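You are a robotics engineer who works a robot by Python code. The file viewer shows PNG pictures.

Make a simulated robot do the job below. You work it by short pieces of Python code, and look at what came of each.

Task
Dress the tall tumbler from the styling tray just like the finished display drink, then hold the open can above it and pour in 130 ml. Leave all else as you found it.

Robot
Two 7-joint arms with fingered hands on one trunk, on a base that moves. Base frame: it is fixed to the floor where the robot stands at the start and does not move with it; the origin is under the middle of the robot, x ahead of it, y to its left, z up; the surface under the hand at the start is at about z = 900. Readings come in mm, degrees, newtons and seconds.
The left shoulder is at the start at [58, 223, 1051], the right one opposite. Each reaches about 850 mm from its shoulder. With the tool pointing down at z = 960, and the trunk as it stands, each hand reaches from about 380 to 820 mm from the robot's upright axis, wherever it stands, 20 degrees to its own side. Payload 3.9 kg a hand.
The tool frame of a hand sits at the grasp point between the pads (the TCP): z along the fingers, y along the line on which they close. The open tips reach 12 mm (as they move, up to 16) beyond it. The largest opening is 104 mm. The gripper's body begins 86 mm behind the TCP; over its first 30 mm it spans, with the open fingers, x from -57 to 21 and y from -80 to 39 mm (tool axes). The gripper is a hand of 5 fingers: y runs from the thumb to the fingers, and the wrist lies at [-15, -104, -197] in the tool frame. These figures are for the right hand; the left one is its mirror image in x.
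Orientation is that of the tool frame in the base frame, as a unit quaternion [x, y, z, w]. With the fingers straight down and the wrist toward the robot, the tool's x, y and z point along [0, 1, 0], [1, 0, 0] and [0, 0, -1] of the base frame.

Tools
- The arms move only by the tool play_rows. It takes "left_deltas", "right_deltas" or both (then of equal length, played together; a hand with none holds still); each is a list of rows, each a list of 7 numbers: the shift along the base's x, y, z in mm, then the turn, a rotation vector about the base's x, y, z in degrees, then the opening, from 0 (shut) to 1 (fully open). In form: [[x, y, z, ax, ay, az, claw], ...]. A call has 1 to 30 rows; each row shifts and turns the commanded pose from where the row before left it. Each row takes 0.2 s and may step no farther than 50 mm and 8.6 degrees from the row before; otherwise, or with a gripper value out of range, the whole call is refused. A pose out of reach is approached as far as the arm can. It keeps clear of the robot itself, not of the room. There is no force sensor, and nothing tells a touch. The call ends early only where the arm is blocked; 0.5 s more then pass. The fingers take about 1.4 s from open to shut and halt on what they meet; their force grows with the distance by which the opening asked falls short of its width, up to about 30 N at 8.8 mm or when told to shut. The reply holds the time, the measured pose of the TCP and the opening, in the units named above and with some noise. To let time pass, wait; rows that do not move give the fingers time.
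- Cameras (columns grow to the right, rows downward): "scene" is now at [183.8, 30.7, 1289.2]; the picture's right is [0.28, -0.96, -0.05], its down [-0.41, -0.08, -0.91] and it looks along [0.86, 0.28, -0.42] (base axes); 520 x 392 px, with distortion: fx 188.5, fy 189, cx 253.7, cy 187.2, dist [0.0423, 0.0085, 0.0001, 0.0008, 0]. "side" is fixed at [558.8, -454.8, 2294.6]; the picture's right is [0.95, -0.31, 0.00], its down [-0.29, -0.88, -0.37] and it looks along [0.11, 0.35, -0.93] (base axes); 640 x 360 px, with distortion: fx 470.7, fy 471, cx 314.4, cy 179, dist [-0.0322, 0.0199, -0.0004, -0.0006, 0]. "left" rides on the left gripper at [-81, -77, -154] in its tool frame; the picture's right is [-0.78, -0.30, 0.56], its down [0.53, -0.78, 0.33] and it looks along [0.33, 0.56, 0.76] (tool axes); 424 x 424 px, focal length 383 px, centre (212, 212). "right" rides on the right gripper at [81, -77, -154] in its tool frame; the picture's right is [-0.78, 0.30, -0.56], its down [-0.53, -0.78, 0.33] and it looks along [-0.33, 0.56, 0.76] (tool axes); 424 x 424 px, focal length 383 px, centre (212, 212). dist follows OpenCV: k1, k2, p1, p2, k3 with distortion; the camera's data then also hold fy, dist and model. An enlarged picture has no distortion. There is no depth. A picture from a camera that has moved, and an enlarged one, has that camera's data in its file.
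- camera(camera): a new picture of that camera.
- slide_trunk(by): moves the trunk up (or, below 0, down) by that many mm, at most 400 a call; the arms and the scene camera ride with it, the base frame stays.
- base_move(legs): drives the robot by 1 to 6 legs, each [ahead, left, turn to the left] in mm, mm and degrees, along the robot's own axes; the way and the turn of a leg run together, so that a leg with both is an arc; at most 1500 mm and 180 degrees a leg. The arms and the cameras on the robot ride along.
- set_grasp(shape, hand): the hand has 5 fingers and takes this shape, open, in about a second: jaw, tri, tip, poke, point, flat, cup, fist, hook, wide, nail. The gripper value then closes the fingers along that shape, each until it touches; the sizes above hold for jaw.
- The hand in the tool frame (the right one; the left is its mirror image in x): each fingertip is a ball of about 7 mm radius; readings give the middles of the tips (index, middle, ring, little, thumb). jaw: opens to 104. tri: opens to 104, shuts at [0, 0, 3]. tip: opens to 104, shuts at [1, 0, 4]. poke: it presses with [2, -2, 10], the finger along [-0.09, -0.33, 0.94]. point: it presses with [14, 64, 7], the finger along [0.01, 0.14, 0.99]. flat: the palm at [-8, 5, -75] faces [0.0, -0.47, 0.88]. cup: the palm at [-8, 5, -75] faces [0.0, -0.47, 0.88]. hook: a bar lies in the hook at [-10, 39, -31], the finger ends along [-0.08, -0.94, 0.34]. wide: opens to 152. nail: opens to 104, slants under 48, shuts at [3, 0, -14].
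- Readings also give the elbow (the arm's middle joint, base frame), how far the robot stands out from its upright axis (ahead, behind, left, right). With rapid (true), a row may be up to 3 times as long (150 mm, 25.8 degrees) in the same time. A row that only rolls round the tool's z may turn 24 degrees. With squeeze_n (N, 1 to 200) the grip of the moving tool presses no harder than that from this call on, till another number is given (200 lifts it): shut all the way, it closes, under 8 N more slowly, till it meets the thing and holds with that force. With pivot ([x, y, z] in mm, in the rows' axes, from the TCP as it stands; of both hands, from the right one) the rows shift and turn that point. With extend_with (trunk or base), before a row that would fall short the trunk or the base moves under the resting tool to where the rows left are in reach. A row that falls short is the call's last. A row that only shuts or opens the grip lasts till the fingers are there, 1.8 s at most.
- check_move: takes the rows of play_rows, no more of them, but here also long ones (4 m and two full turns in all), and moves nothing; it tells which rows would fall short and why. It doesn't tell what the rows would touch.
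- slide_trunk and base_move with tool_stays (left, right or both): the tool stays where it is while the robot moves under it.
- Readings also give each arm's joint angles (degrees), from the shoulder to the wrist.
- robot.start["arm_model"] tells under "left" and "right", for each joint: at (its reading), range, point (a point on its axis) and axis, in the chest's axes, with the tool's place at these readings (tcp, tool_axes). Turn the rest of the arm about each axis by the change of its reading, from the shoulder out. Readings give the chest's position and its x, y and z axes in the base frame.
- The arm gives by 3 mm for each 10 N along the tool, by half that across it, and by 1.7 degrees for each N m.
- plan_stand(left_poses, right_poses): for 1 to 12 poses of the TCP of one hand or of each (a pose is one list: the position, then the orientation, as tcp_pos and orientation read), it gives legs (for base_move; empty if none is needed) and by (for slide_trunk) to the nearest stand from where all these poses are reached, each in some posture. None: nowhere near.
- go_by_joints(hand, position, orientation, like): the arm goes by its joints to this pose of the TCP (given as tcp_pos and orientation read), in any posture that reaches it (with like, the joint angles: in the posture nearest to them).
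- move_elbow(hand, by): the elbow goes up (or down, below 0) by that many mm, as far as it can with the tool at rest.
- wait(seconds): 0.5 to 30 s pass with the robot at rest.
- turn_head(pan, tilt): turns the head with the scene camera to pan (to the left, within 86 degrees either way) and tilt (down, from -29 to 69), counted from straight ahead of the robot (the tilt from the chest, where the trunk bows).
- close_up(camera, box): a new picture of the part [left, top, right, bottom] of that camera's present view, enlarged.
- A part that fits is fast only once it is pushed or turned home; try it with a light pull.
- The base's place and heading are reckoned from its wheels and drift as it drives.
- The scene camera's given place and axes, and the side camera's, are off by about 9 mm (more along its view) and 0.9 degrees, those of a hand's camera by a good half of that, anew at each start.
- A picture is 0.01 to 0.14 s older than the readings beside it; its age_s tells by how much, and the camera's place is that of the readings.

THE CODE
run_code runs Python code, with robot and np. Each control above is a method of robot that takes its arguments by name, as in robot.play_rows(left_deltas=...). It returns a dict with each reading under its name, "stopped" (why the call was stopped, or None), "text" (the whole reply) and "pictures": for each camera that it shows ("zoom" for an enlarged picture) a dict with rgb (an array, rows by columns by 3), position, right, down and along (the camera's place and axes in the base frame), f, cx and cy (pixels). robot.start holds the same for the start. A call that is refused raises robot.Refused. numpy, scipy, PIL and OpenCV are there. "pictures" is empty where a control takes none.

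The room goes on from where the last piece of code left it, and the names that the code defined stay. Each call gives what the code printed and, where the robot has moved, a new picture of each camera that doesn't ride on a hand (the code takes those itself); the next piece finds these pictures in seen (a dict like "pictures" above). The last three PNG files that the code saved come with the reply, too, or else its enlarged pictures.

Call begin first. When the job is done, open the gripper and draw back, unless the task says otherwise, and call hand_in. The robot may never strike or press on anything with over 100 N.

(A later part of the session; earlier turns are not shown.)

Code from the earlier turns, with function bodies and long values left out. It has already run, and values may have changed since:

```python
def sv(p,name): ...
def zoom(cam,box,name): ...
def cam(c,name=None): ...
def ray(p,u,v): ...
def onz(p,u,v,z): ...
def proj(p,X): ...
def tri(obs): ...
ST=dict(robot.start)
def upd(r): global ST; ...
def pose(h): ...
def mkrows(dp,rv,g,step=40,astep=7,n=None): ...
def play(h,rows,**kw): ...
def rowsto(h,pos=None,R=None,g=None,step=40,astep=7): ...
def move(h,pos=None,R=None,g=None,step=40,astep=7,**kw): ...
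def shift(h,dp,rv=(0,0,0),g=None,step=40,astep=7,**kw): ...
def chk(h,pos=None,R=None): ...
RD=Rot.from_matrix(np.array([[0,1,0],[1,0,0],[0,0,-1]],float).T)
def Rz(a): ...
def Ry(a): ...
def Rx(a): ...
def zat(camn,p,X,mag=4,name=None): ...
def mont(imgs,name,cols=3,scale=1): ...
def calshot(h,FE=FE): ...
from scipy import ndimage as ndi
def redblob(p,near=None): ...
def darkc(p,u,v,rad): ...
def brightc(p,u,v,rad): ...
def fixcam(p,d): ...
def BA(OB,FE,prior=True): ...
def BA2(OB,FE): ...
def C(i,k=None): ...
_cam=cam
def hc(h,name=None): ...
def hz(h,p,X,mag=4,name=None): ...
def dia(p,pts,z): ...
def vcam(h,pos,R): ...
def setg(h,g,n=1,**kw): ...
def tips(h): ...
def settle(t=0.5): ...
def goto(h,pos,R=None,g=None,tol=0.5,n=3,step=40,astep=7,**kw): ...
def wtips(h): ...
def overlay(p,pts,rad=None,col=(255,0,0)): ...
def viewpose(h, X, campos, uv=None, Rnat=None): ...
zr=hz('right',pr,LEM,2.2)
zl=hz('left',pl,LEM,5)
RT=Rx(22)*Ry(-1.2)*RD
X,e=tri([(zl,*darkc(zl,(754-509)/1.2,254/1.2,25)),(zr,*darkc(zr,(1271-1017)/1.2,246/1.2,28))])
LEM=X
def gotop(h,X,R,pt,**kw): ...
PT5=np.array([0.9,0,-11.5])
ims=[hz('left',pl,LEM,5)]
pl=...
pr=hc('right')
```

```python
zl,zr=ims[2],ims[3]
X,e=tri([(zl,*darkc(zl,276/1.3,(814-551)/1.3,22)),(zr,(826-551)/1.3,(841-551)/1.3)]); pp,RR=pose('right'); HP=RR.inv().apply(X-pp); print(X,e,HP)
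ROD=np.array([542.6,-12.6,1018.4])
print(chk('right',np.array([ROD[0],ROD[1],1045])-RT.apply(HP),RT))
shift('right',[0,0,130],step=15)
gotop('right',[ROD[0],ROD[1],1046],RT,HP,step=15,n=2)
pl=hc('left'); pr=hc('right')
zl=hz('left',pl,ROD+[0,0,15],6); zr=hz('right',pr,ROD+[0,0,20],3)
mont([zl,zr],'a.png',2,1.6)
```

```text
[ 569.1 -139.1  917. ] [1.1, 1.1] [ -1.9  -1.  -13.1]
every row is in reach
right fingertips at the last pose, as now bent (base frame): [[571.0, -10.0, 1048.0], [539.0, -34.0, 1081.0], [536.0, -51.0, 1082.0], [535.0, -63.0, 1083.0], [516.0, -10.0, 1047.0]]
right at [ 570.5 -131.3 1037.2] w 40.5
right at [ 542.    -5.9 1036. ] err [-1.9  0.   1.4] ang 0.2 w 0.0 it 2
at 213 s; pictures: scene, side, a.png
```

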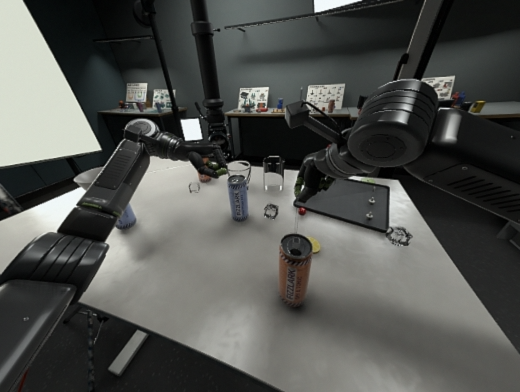

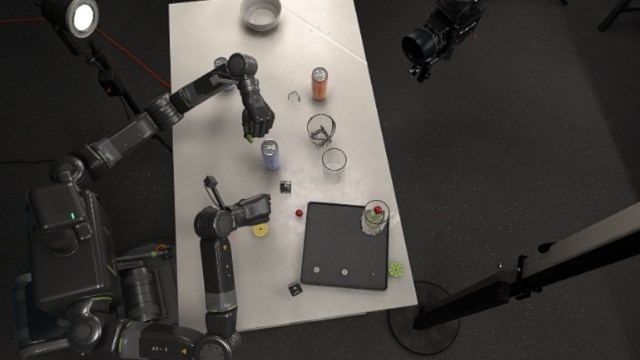

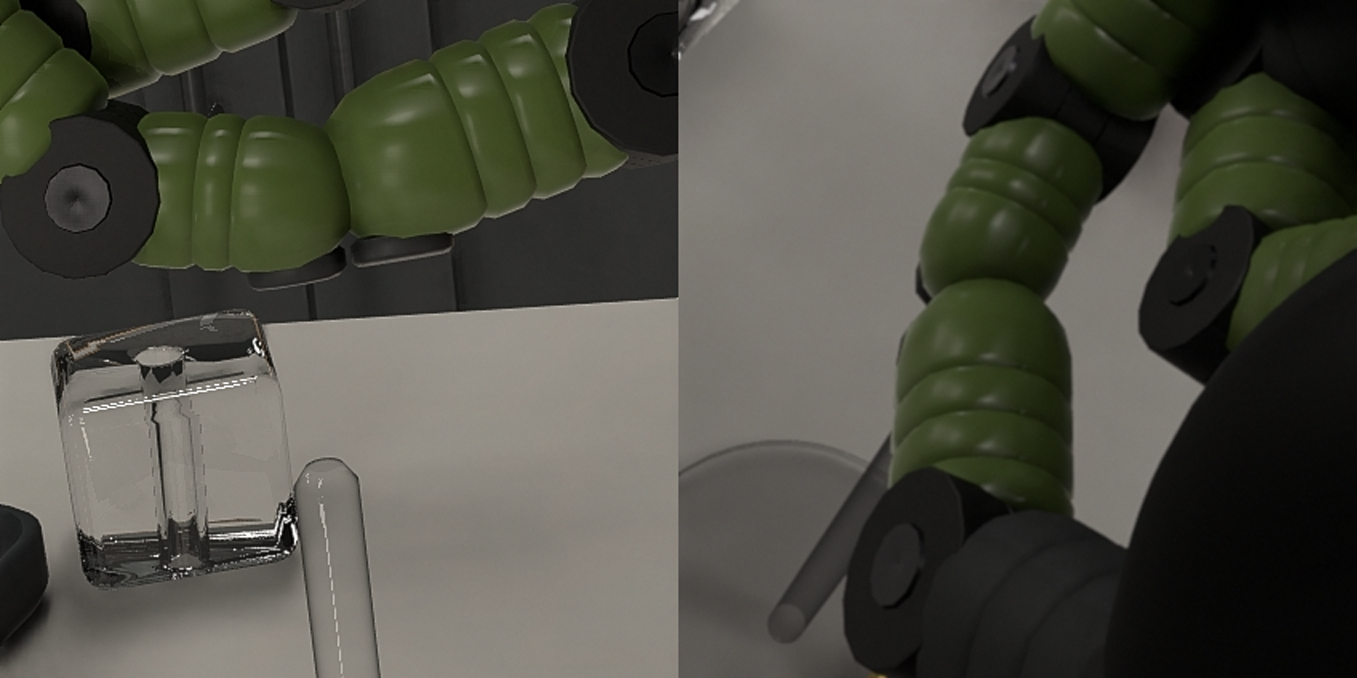

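```python
move('right',[560,-110,1070],Ry(-1.2)*RD,g=0.5,step=20); settle()
pl=hc('left'); pr=hc('right')
zl=hz('left',pl,[538,-45,905],3); zr=hz('right',pr,[538,-45,905],2.5)
ps=_cam('side'); zs=zat('side',ps,[520,-40,910],6)
mont([pl,pr,zl,zr or pr],'a.png',2,1.3); mont([zs],'b.png',1)
```

```text
right at [ 560.3 -109.1 1069.5] err [ 0.3  0.9 -0.5] ang 0.19 w 51.4
at 215 s; pictures: scene, side, a.png, b.png
```

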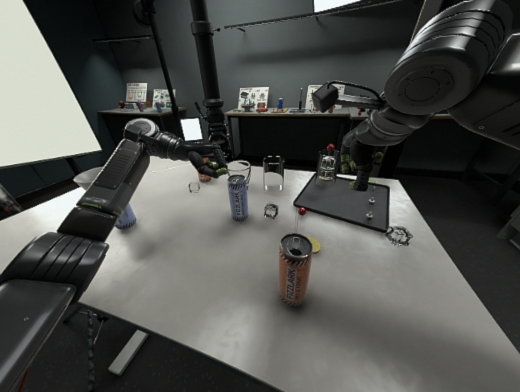

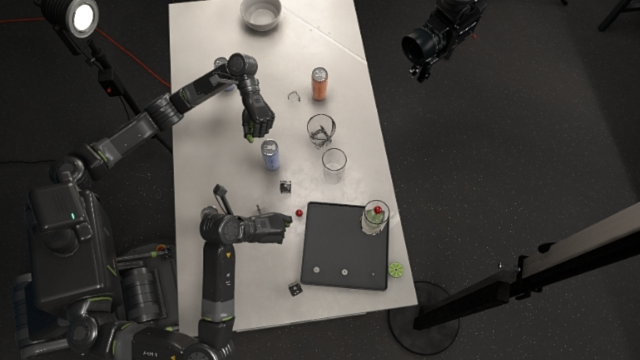

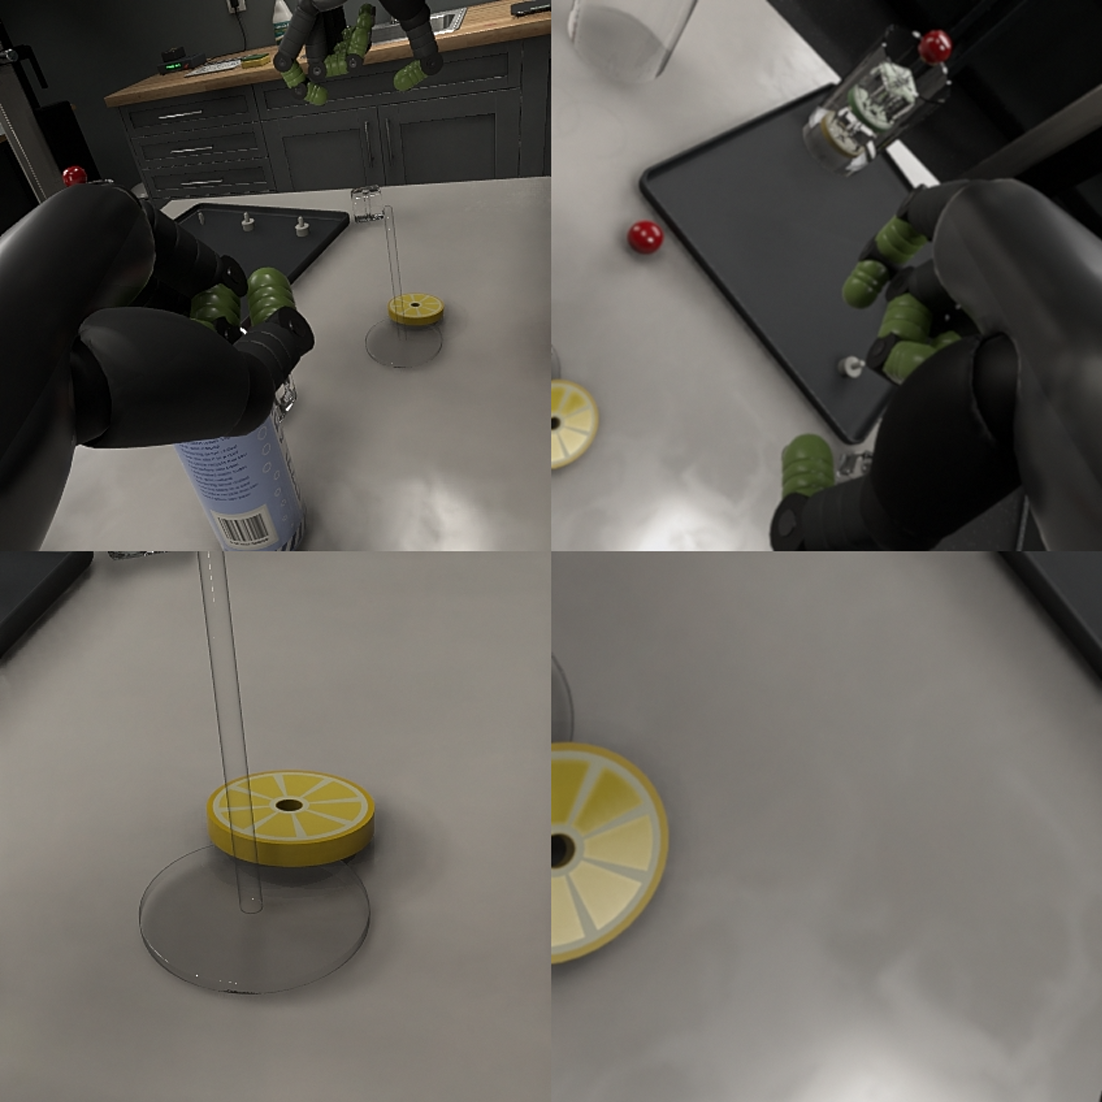

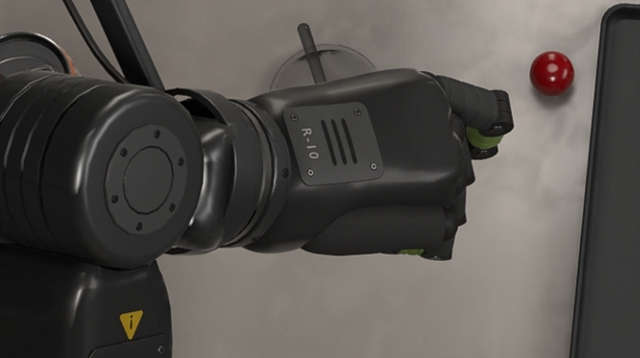

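```python
RU=Rz(-14)*Ry(-1.2)*RD
gotop('right',[533,-75,1040],RU,PT5,n=1,step=20)
gotop('right',[533,-62,960],RU,PT5,n=2,step=15)
pl=hc('left'); pr=hc('right')
zl=hz('left',pl,[535,-45,905],4); zr=hz('right',pr,[535,-45,905],2.0)
mont([zl,zr],'a.png',2,1.5)
```

```text
right at [ 533.1  -75.9 1027.3] err [ 0.1  0.  -1.2] ang 0.1 w 51.4 it 1
right at [533.4 -63.4 948.9] err [ 0.4 -0.5  0.4] ang 0.1 w 51.4 it 2
at 220 s; pictures: scene, side, a.png
```

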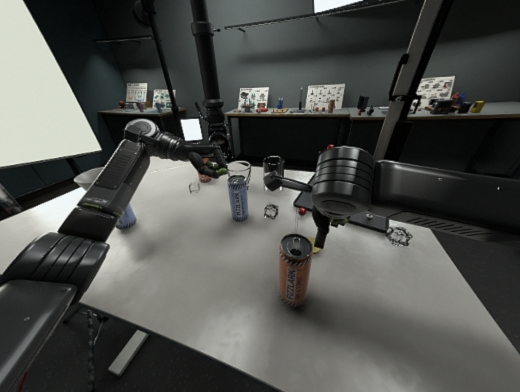

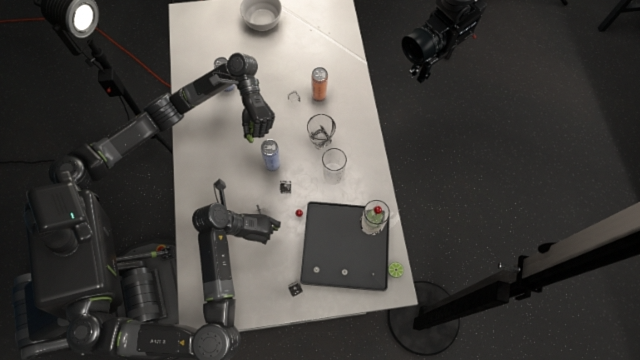

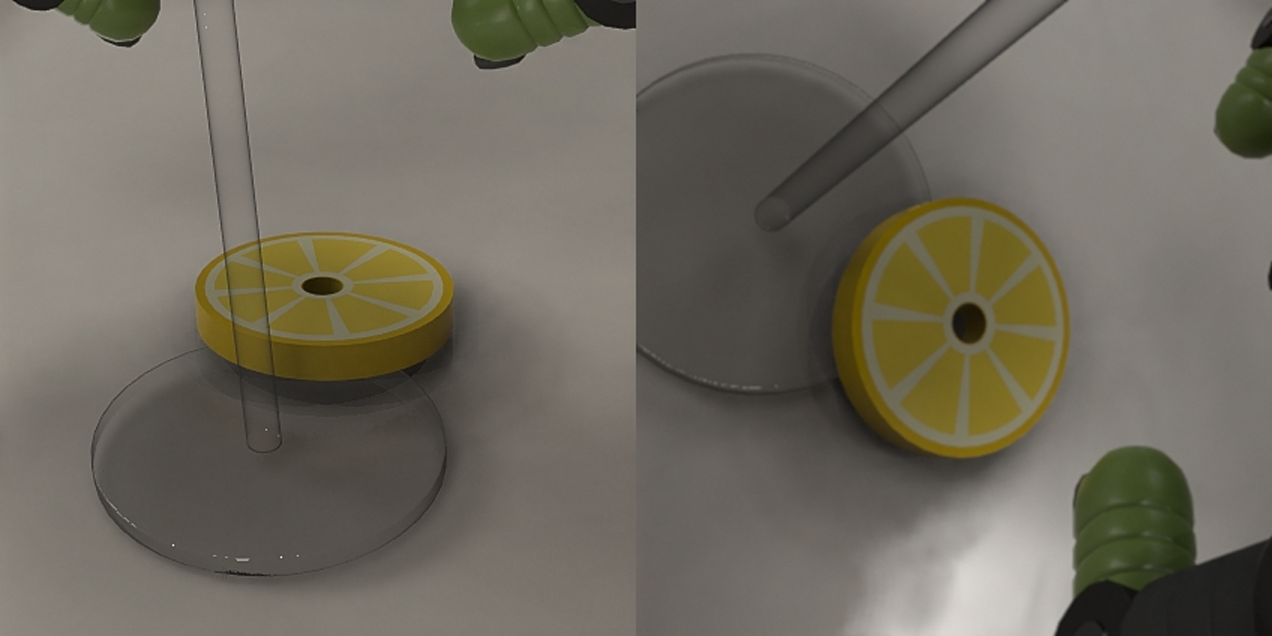

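```python
X,e=tri([(zl,322/1.5,285.5/1.5),(zr,(969-636)/1.5,323/1.5)]); print('lemon',X,e); LEM=X
SB,e=tri([(zl,264/1.5,443/1.5),(zr,(773-636)/1.5,214/1.5)]); print('stand',SB,e)
d=SB[:2]-LEM[:2]; yaw=np.degrees(np.arctan2(d[1],d[0]))-90; print(yaw,np.linalg.norm(d))
RU=Rz(yaw)*Ry(-1.2)*RD
gotop('right',[LEM[0],LEM[1],935],RU,PT5,n=1,step=10)
gotop('right',[LEM[0],LEM[1],912.5],RU,PT5,step=6,n=3)
print(wtips('right')[[0,4]].ravel())
pl=hc('left'); pr=hc('right')
mont([pl,hz('left',pl,LEM,4),hz('right',pr,LEM,2.0)],'a.png',3,1.3)
```

```text
lemon [533.3 -45.4 911.8] [0.5, 0.5]
stand [545.   -9.2 905.2] [0.3, 0.3]
-17.908473274200674 38.042487886472486
right at [531.9 -46.2 924.5] err [-1.3  0.1  1. ] ang 0.21 w 51.4 it 1
right at [531.9 -45.7 902.1] err [-1.3  0.6  1.1] ang 0.48 w 51.4 it 3
[563.1 -55.1 914.3 500.8 -35.9 913.1]
at 225 s; pictures: scene, side, a.png
```

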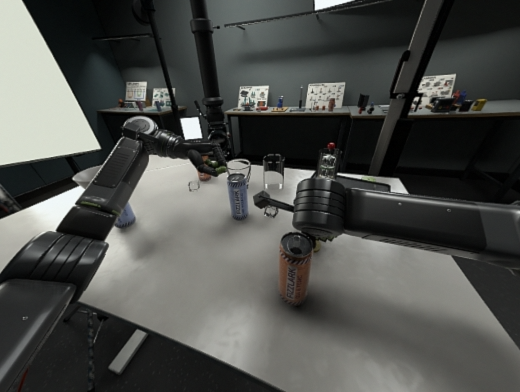

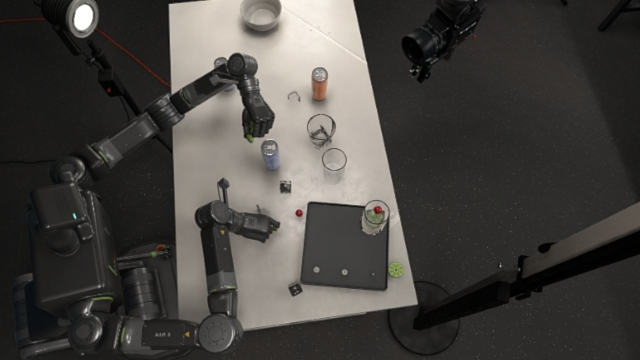

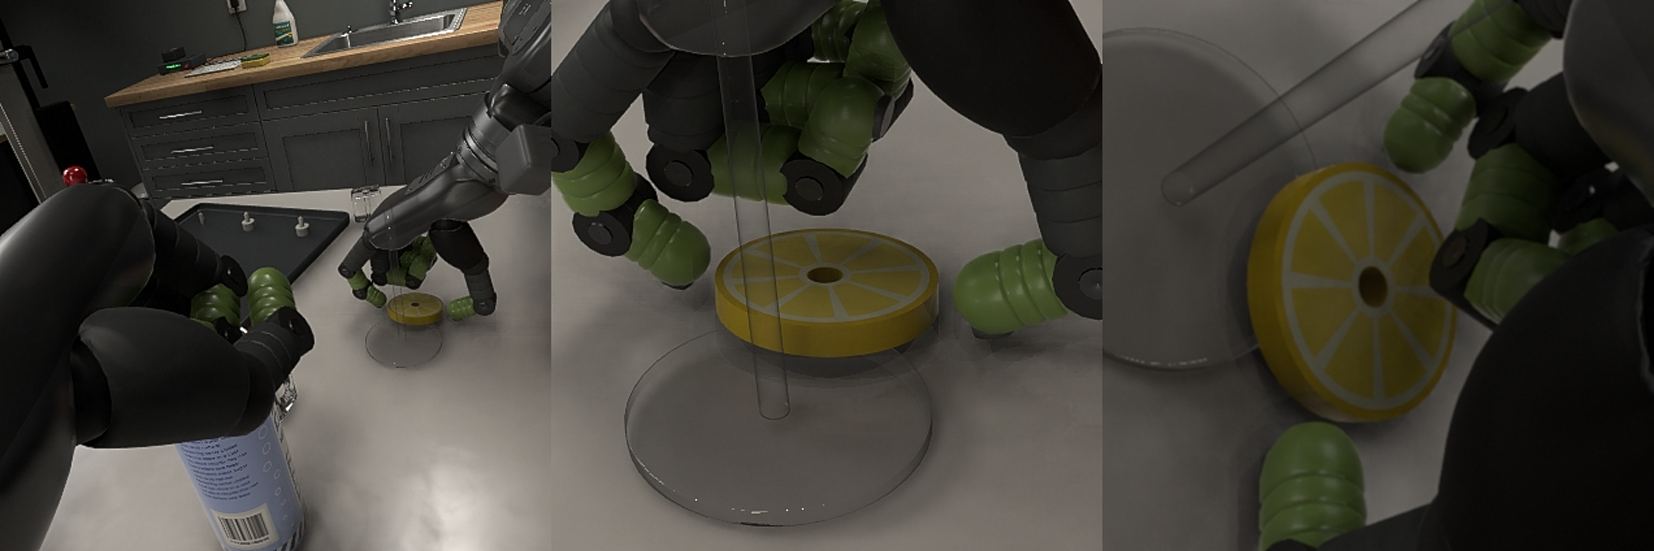

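```python
shift('right',[0,0,14],step=7)
RT2=Rz(yaw)*Rx(32)*Ry(-0.8)*RD
print(chk('right',np.array([LEM[0],LEM[1],928])-RT2.apply(PT5),RT2))
gotop('right',[LEM[0],LEM[1],928],RT2,PT5,n=1,astep=4)
gotop('right',[LEM[0],LEM[1],914],RT2,PT5,step=5,n=3)
print(wtips('right')[[0,4]].ravel(),wtips('right')[[0,4]].mean(0))
pl=hc('left'); pr=hc('right')
mont([pl,hz('left',pl,LEM,4),hz('right',pr,LEM,2.0)],'a.png',3,1.3)
```

```text
right at [532.8 -45.5 914.5] w 51.4
every row is in reach
right fingertips at the last pose, as now bent (base frame): [[565.0, -58.0, 929.0], [521.0, -71.0, 954.0], [513.0, -88.0, 953.0], [507.0, -99.0, 952.0], [502.0, -37.0, 929.0]]
right at [536.2 -41.3 918.1] err [ 1.1 -0.9  0.3] ang 0.09 w 51.4 it 1
right at [535.6 -41.1 902.9] err [ 0.5 -0.7 -0.9] ang 0.09 w 51.4 it 3
[565.  -56.5 913.2 502.8 -37.1 912.5] [533.9 -46.8 912.9]
at 232 s; pictures: scene, side, a.png
```

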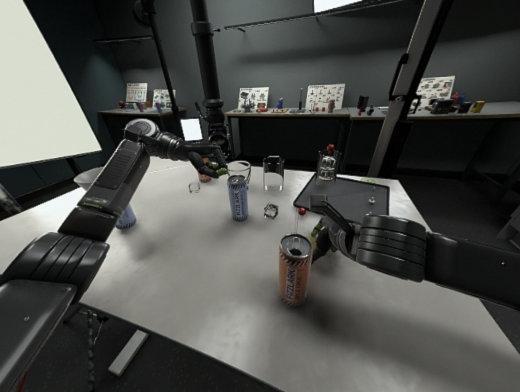

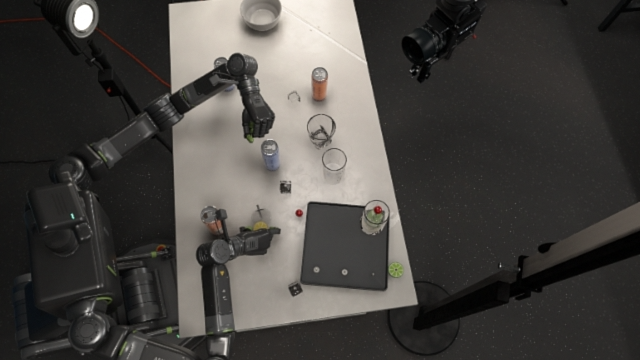

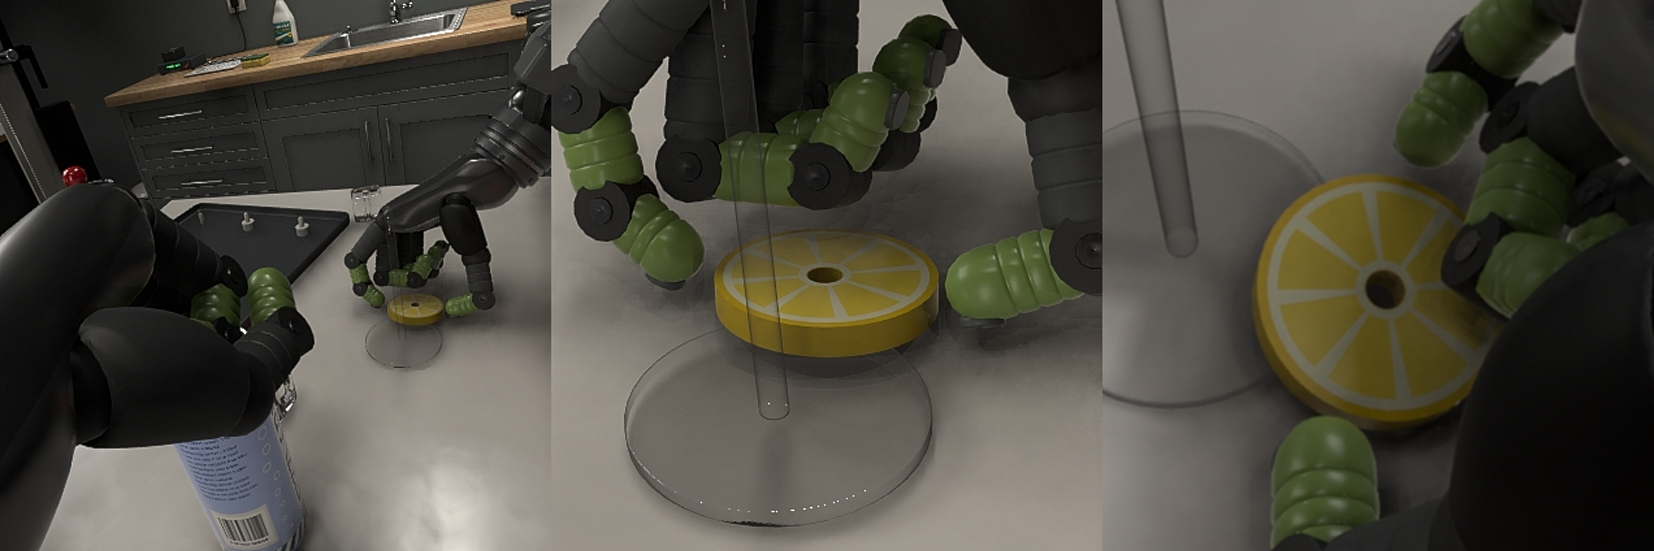

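```python
play('right',[[-0.2,1.3,-1.8,0,0,0,0.5],[0,0,-1.6,0,0,0,0.5]]); settle(); print(wtips('right')[[0,4]].mean(0))
play('right',[[0.2,0.9,-2,0,0,0,0.465],[0.2,0.9,-2.2,0,0,0,0.43],[0,0,0,0,0,0,0]],squeeze_n=4); settle()
print(pose('right')[0],wtips('right')[[0,4]].ravel(),ST['right_grip_width'])
pl=hc('left'); pr=hc('right'); ims=[hz('left',pl,LEM,5),hz('right',pr,LEM,2.2)]
mont(ims,'a.png',2,1.5)
```

```text
[533.2 -45.4 909.5]
[535.2 -37.1 895.7] [559.7 -51.1 908.5 506.5 -35.4 909. ] 41.4
at 235 s; pictures: scene, side, a.png
```

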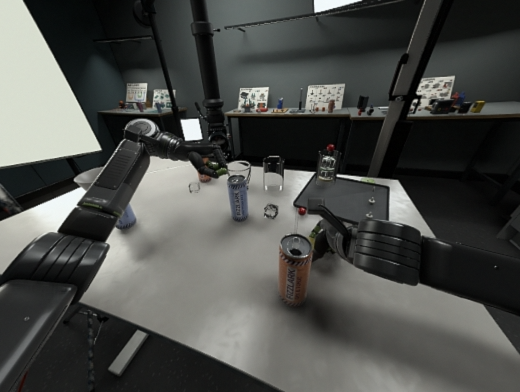

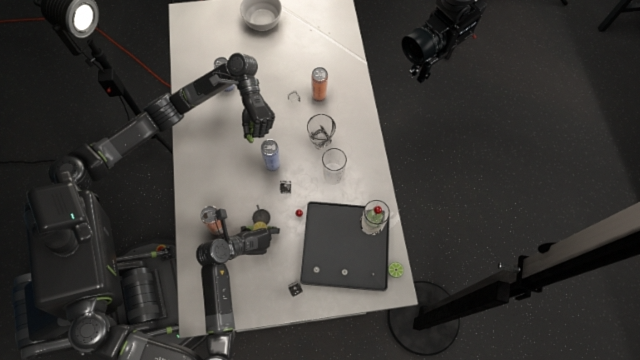

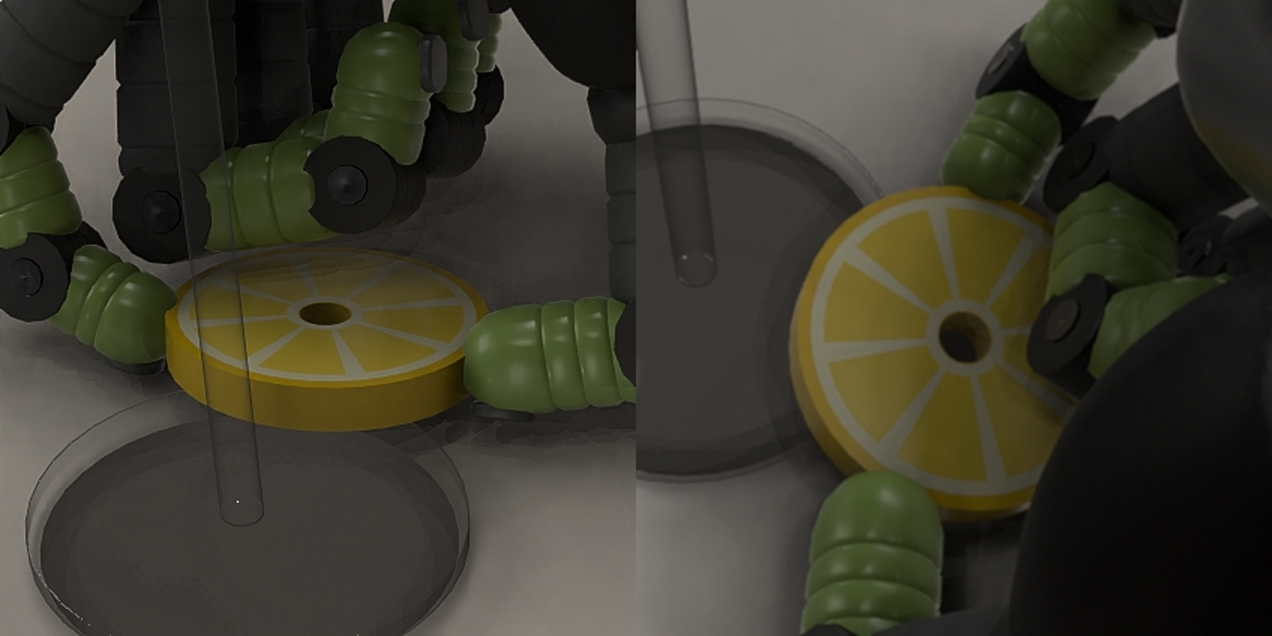

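```python
from scipy.optimize import minimize
def circ(c,n,r,N=120):
    n=np.array(n,float)/np.linalg.norm(n); a=np.cross(n,[1,0,0.]); a/=np.linalg.norm(a); b=np.cross(n,a)
    t=np.linspace(0,2*np.pi,N,endpoint=False); return np.array(c)+r*(np.outer(np.cos(t),a)+np.outer(np.sin(t),b))
def ridge(p,sig):
    im=np.asarray(p['rgb']).astype(float); b=np.log(im[...,2]+12)
    g=ndi.gaussian_filter(b,sig)-ndi.gaussian_filter(b,sig*3.5)
    return np.clip(g,-0.25,0.25)
def fitslice(views,c0,n0=(0,0,1),rr=20.3):
    x=np.array(list(c0)+[n0[0]*23,n0[1]*23])
    for sig in (5,3,2):
        Rm=[ridge(v,sig) for v in views]
        def cost(x):
            n=[x[3]/23,x[4]/23,1]; Pn=np.vstack([circ(x[:3],n,rr,120),circ(x[:3],n,4.9,50)]); s=0
            for v,m in zip(views,Rm):
                uv=proj(v,Pn); s+=ndi.map_coordinates(m,[uv[:,1],uv[:,0]],order=1,cval=0).sum()
            return -s
        s=minimize(cost,x,method='Nelder-Mead',options={'initial_simplex':np.vstack([x,x+np.eye(5)*0.7]),'xatol':0.01,'fatol':1e-4}); x=s.x
    n=np.array([x[3]/23,x[4]/23,1]); n/=np.linalg.norm(n); return x[:3],n
def drawc(p,curves,col=(255,0,0)):
    im=np.ascontiguousarray(np.asarray(p['rgb'] if isinstance(p,dict) else p).astype(np.uint8)).copy()
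    for Pn in curves:
        for u,v in np.atleast_2d(proj(p,Pn)):
            if 0<=u<im.shape[1]-0.5 and 0<=v<im.shape[0]-0.5: im[int(round(v)),int(round(u))]=col
    return im
pp,RR=pose('right'); HP=RR.inv().apply(LEM+[0.3,0,0]-pp); print(HP)
shift('right',[-2,-6,16],step=5)
RT3=Rz(yaw)*Rx(21.5)*Ry(-0.8)*RD
gotop('right',[528,-62,932],RT3,HP,n=1,astep=3,step=6)
pp,RR=pose('right'); X=pp+RR.apply(HP)
pl=hc('left'); pr=hc('right'); zl=hz('left',pl,X,6); zr=hz('right',pr,X,2.5)
c,n=fitslice([zl,zr],X); print(c,np.degrees(n[:2]),ST['right_grip_width'])
mont([drawc(v,[circ(c,n,20.3),circ(c,n,3.75,30),circ(c,n,23)]) for v in (zl,zr)],'a.png',2,1.6)
```

```text
[  1.4   1.3 -18.1]
right at [532.5 -44.  911.3] w 41.4
right at [527.6 -56.8 915.3] err [-1.1 -0.1  0.7] ang 0.2 w 41.4 it 1
[526.4 -61.6 932.8] [ 0.6 -0.4] 41.4
at 238 s; pictures: scene, side, a.png
```

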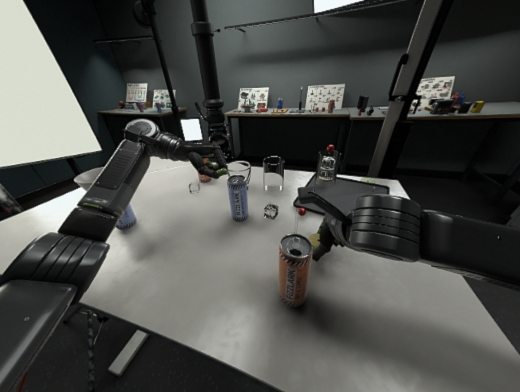

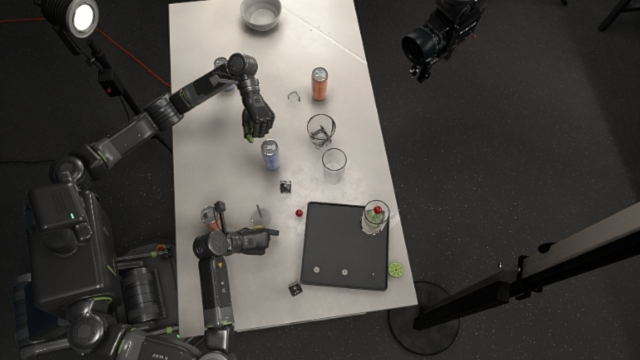

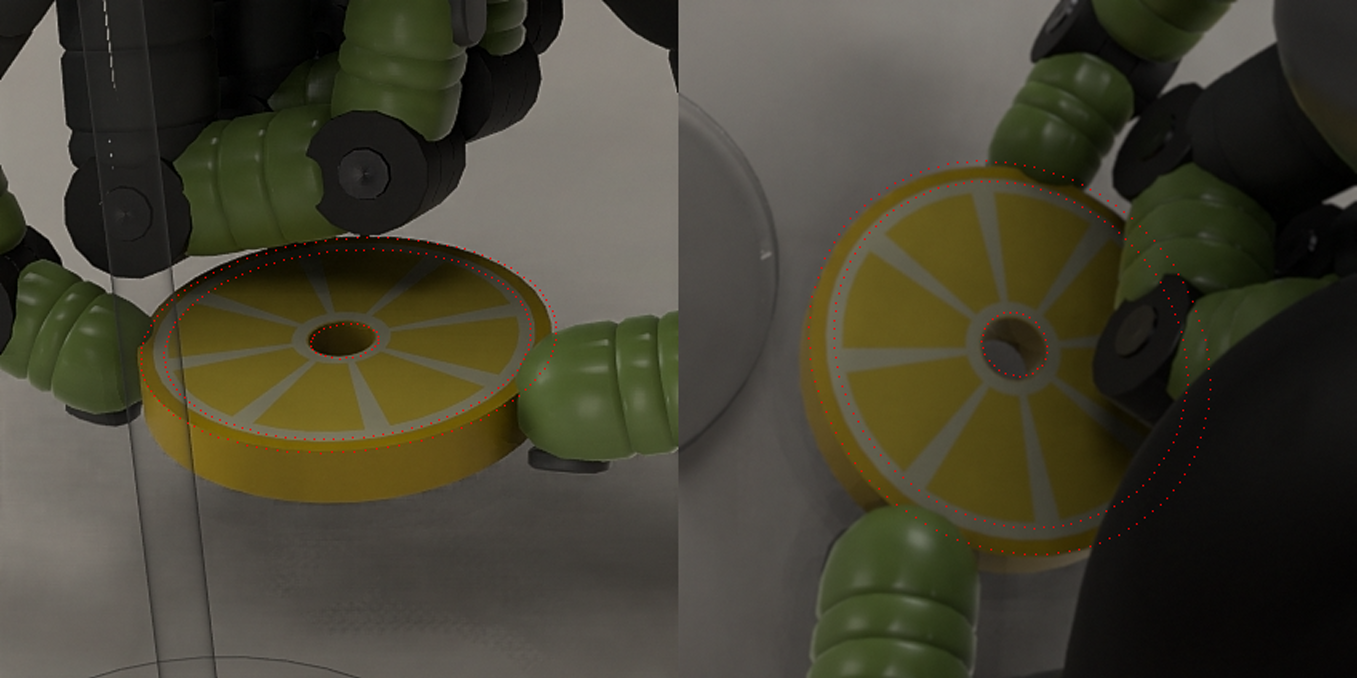

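```python
HP=RR.inv().apply(c-pp); print(HP)
upd(robot.turn_head(pan=-3,tilt=20))
gotop('right',[535,-55,1038],RT3,HP,n=1,step=12)
pp,RR=pose('right'); X=pp+RR.apply(HP); ROD=np.array([545,-9.2,1018.4])
pl=hc('left'); pr=hc('right'); zl=hz('left',pl,ROD+[0,-20,5],5); zr=hz('right',pr,ROD+[0,-20,10],2)
ps=_cam('scene'); zs=zat('scene',ps,ROD+[0,-20,0],6)
c,n=fitslice([zl,zr],X); print(c,np.degrees(n[:2]),ST['right_grip_width'])
print(proj(zl,ROD),proj(zr,ROD))
mont([drawc(v,[circ(c,n,3.75,30),circ(c,n,23)]) for v in (zl,zr)],'a.png',2,1.6); mont([zs],'b.png',1,1.5)
```

```text
[  1.8   0.6 -18.1]
right at [ 538.5  -50.6 1020.6] err [ 2.3 -0.5  0.1] ang 0.29 w 41.1 it 1
[ 536.6  -54.7 1039.9] [-2.3  2.3] 41.1
[213.9 282.6] [122.1 222.4]
at 242 s; pictures: scene, side, a.png, b.png
```

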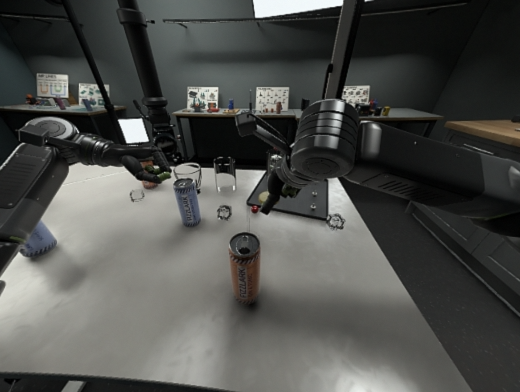

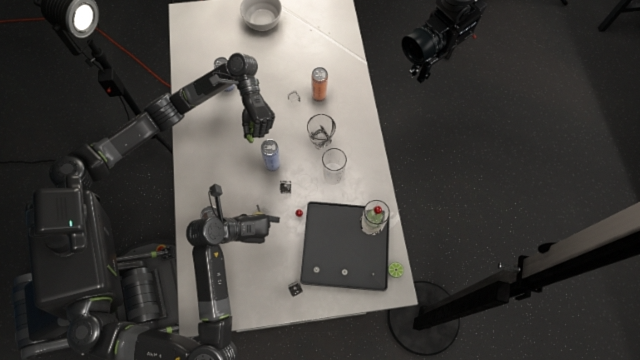

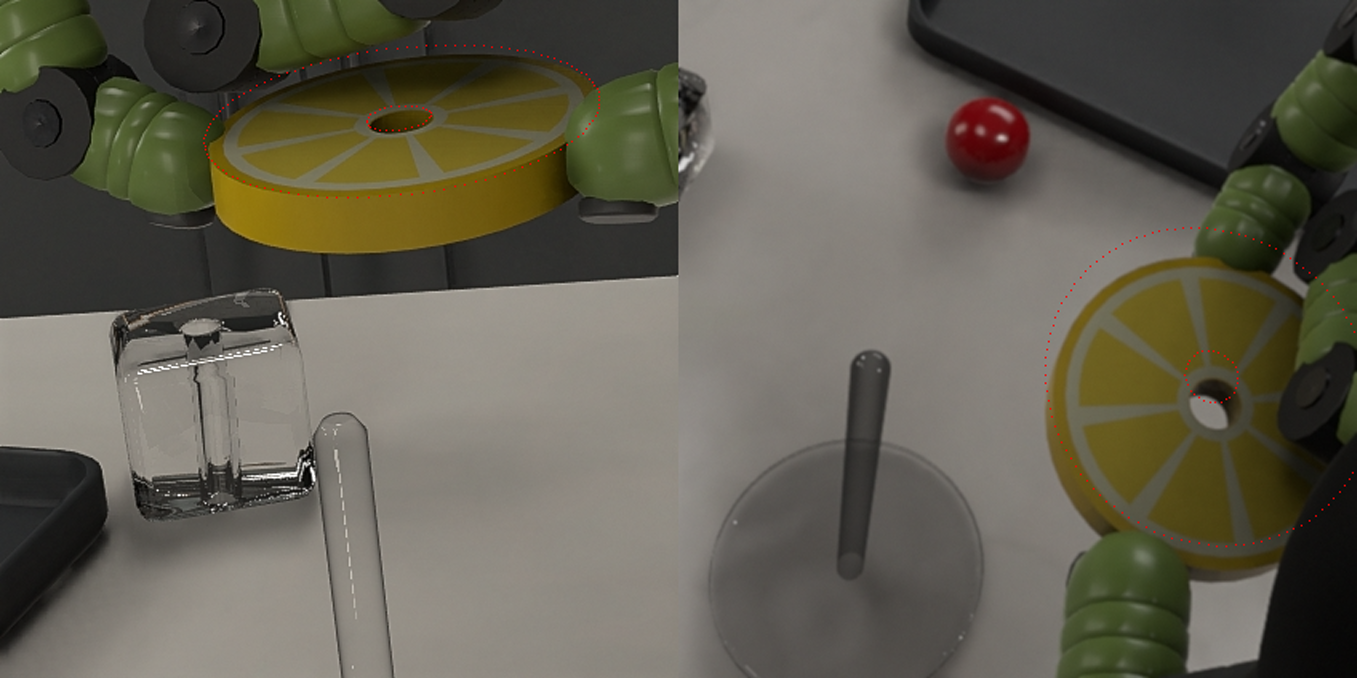

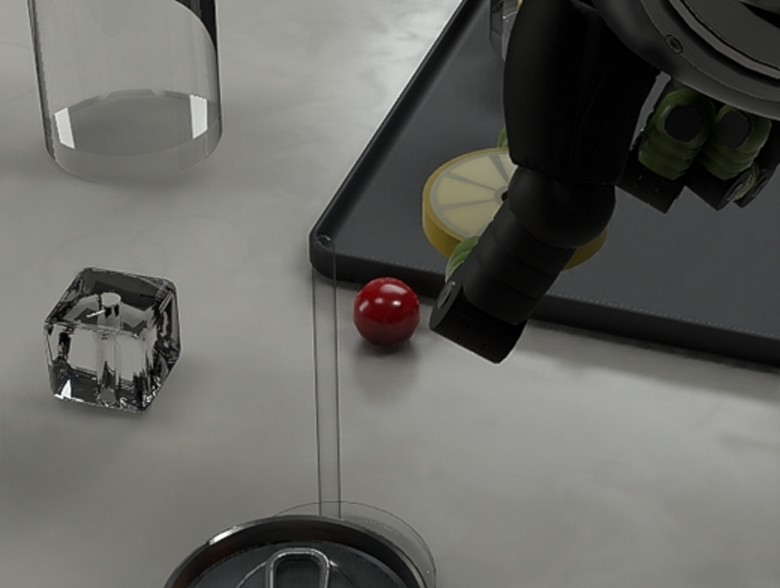

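```python
H,e=tri([(zl,250.6,75),(zr,335,252)]); T,e2=tri([(zl,213,273),(zr,120,231)]); print(H,e,T,e2,T-H)
pp,RR=pose('right'); tgt=pp+np.array([T[0]-H[0],T[1]-H[1],0]); print(tgt)
goto('right',tgt,RT3,n=3,step=10)
pl=hc('left'); pr=hc('right'); zl=hz('left',pl,T+[0,0,10],6); zr=hz('right',pr,T+[0,0,20],4)
ps=_cam('scene'); zs=zat('scene',ps,T+[0,0,0],6)
mont([zl,zr],'a.png',2,1.6); mont([zs],'b.png',1,1.5)
```

```text
[ 534.9  -55.8 1038.4] [1.6, 1.6] [ 543.7   -9.1 1019.7] [1.4, 1.4] [  8.8  46.7 -18.7]
[ 547.3   -3.9 1020.6]
right at [ 546.8   -4.2 1020.6] err [-0.5 -0.3  0. ] ang 0.24 w 41.1 it 3
at 246 s; pictures: scene, side, a.png, b.png
```

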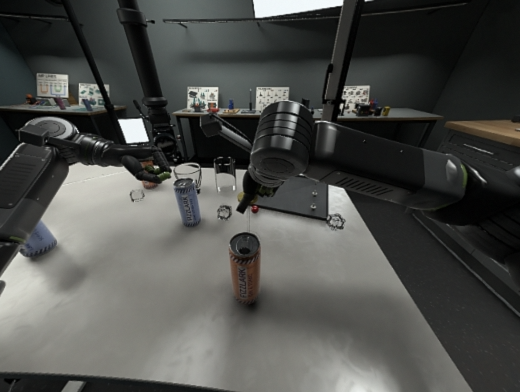

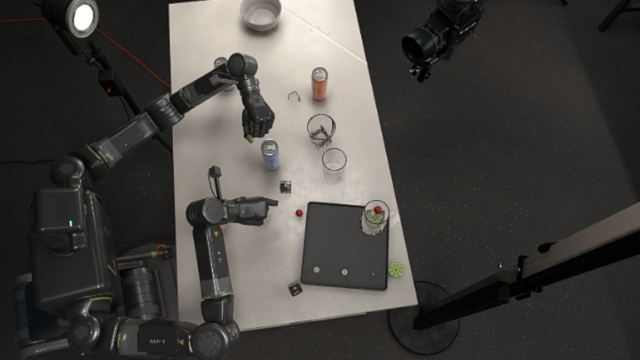

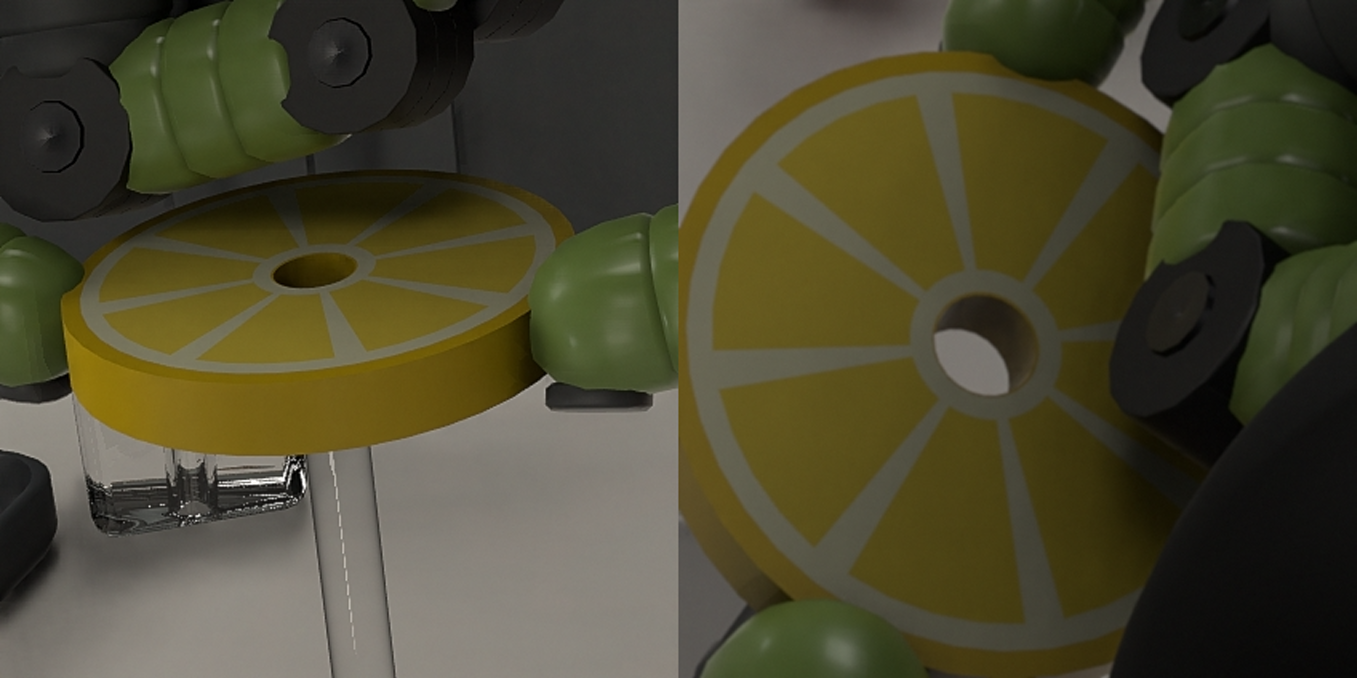

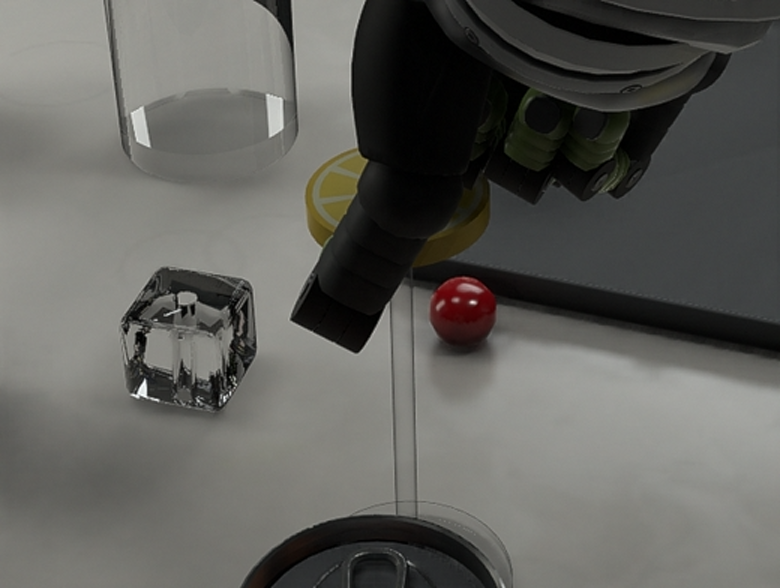

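```python
pp,RR=pose('right'); AX=pp+[-0.55,-0.6,0]
goto('right',AX+[0,0,-6],RT3,n=2,step=3)
def look3(X,ml=6,mr=4,name='a.png',sc=1.25):
    global pl,pr,zl,zr,zs
    pl=hc('left'); pr=hc('right'); zl=hz('left',pl,X,ml); zr=hz('right',pr,X,mr)
    ps=_cam('scene'); zs=zat('scene',ps,X,6); 
    s=np.asarray(zs['rgb'])[:,48:472]
    mont([zl if zl is not None else pl,zr if zr is not None else pr,s],name,3,sc)
look3(T+[0,0,8])
```

```text
right at [ 544.    -5.9 1014. ] err [-2.2 -1.1 -0.6] ang 0.23 w 41.1 it 2
at 249 s; pictures: scene, side, a.png
```

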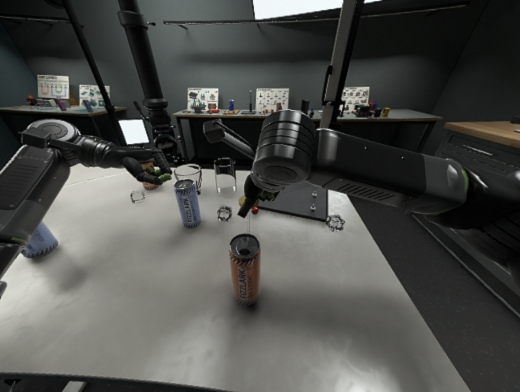

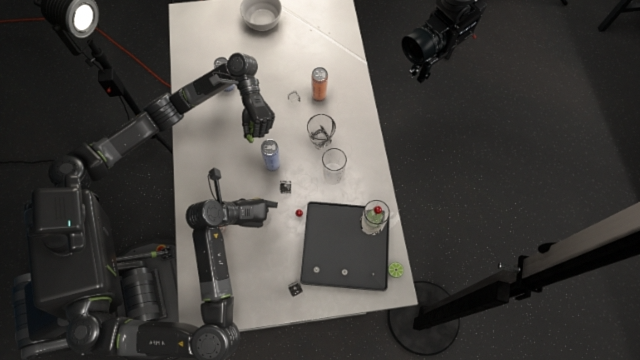

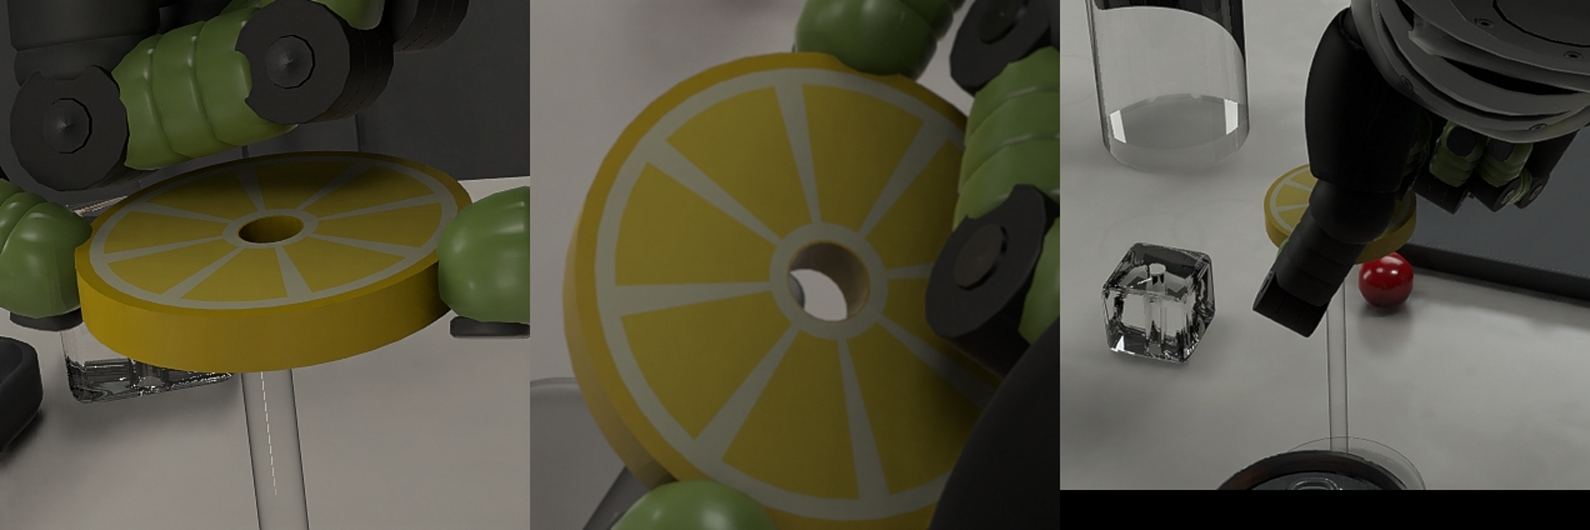

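```python
print(ST['chest position'])
shift('right',[2.2,1.3,0]); settle(); print(pose('right')[0]-AX,ST['chest position'])
settle(1.0); print(pose('right')[0]-AX,ST['chest position'])
look3(T+[0,0,8])
```

```text
[21.8, 1.1, 1057.8]
right at [ 549.1   -3.5 1013.7] w 41.1
[ 3.   1.3 -7.1] [21.9, 1.1, 1057.8]
[ 3.   1.2 -7.1] [21.9, 1.1, 1057.8]
at 252 s; pictures: scene, side, a.png
```

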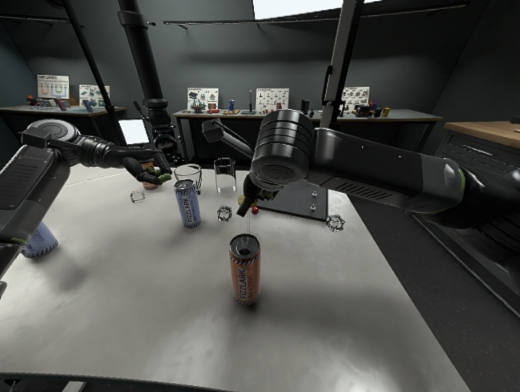

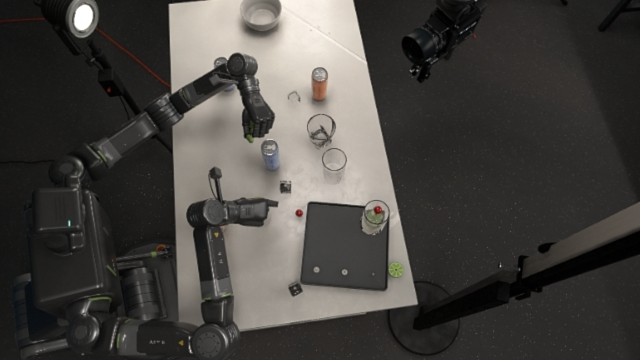

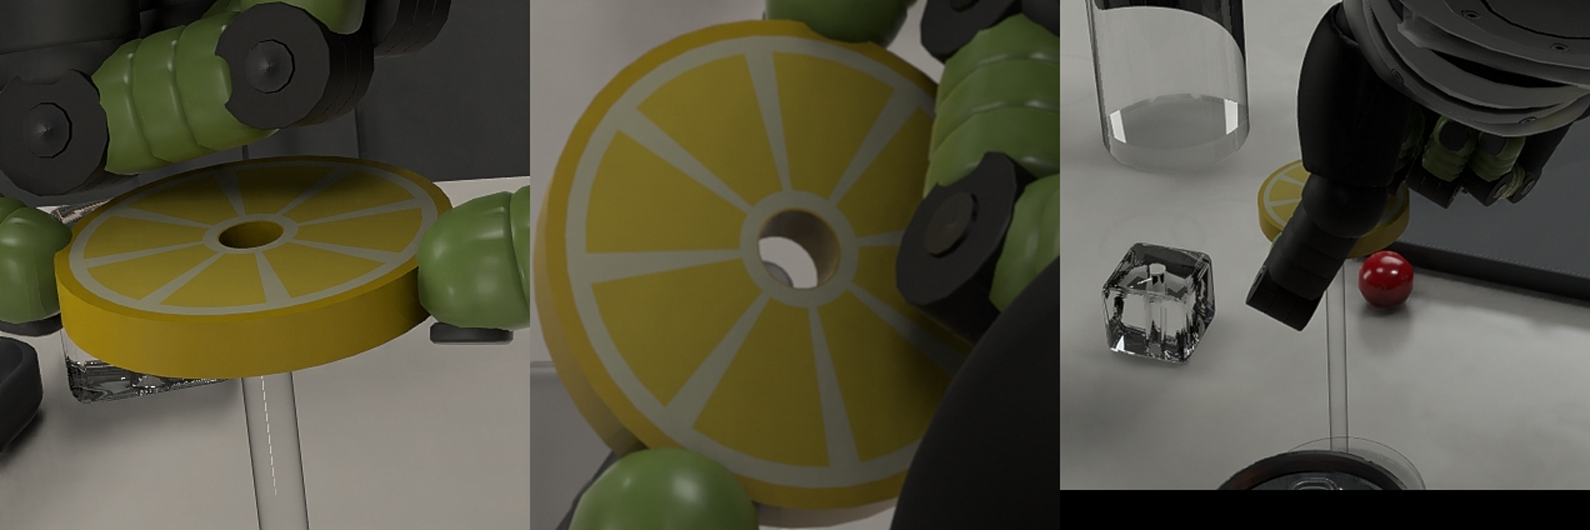

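```python
shift('right',[0,-0.3,-12],step=3); settle()
look3(T+[0,0,0])
```

```text
right at [ 547.9   -4.6 1003.4] w 41.1
at 253 s; pictures: scene, side, a.png
```

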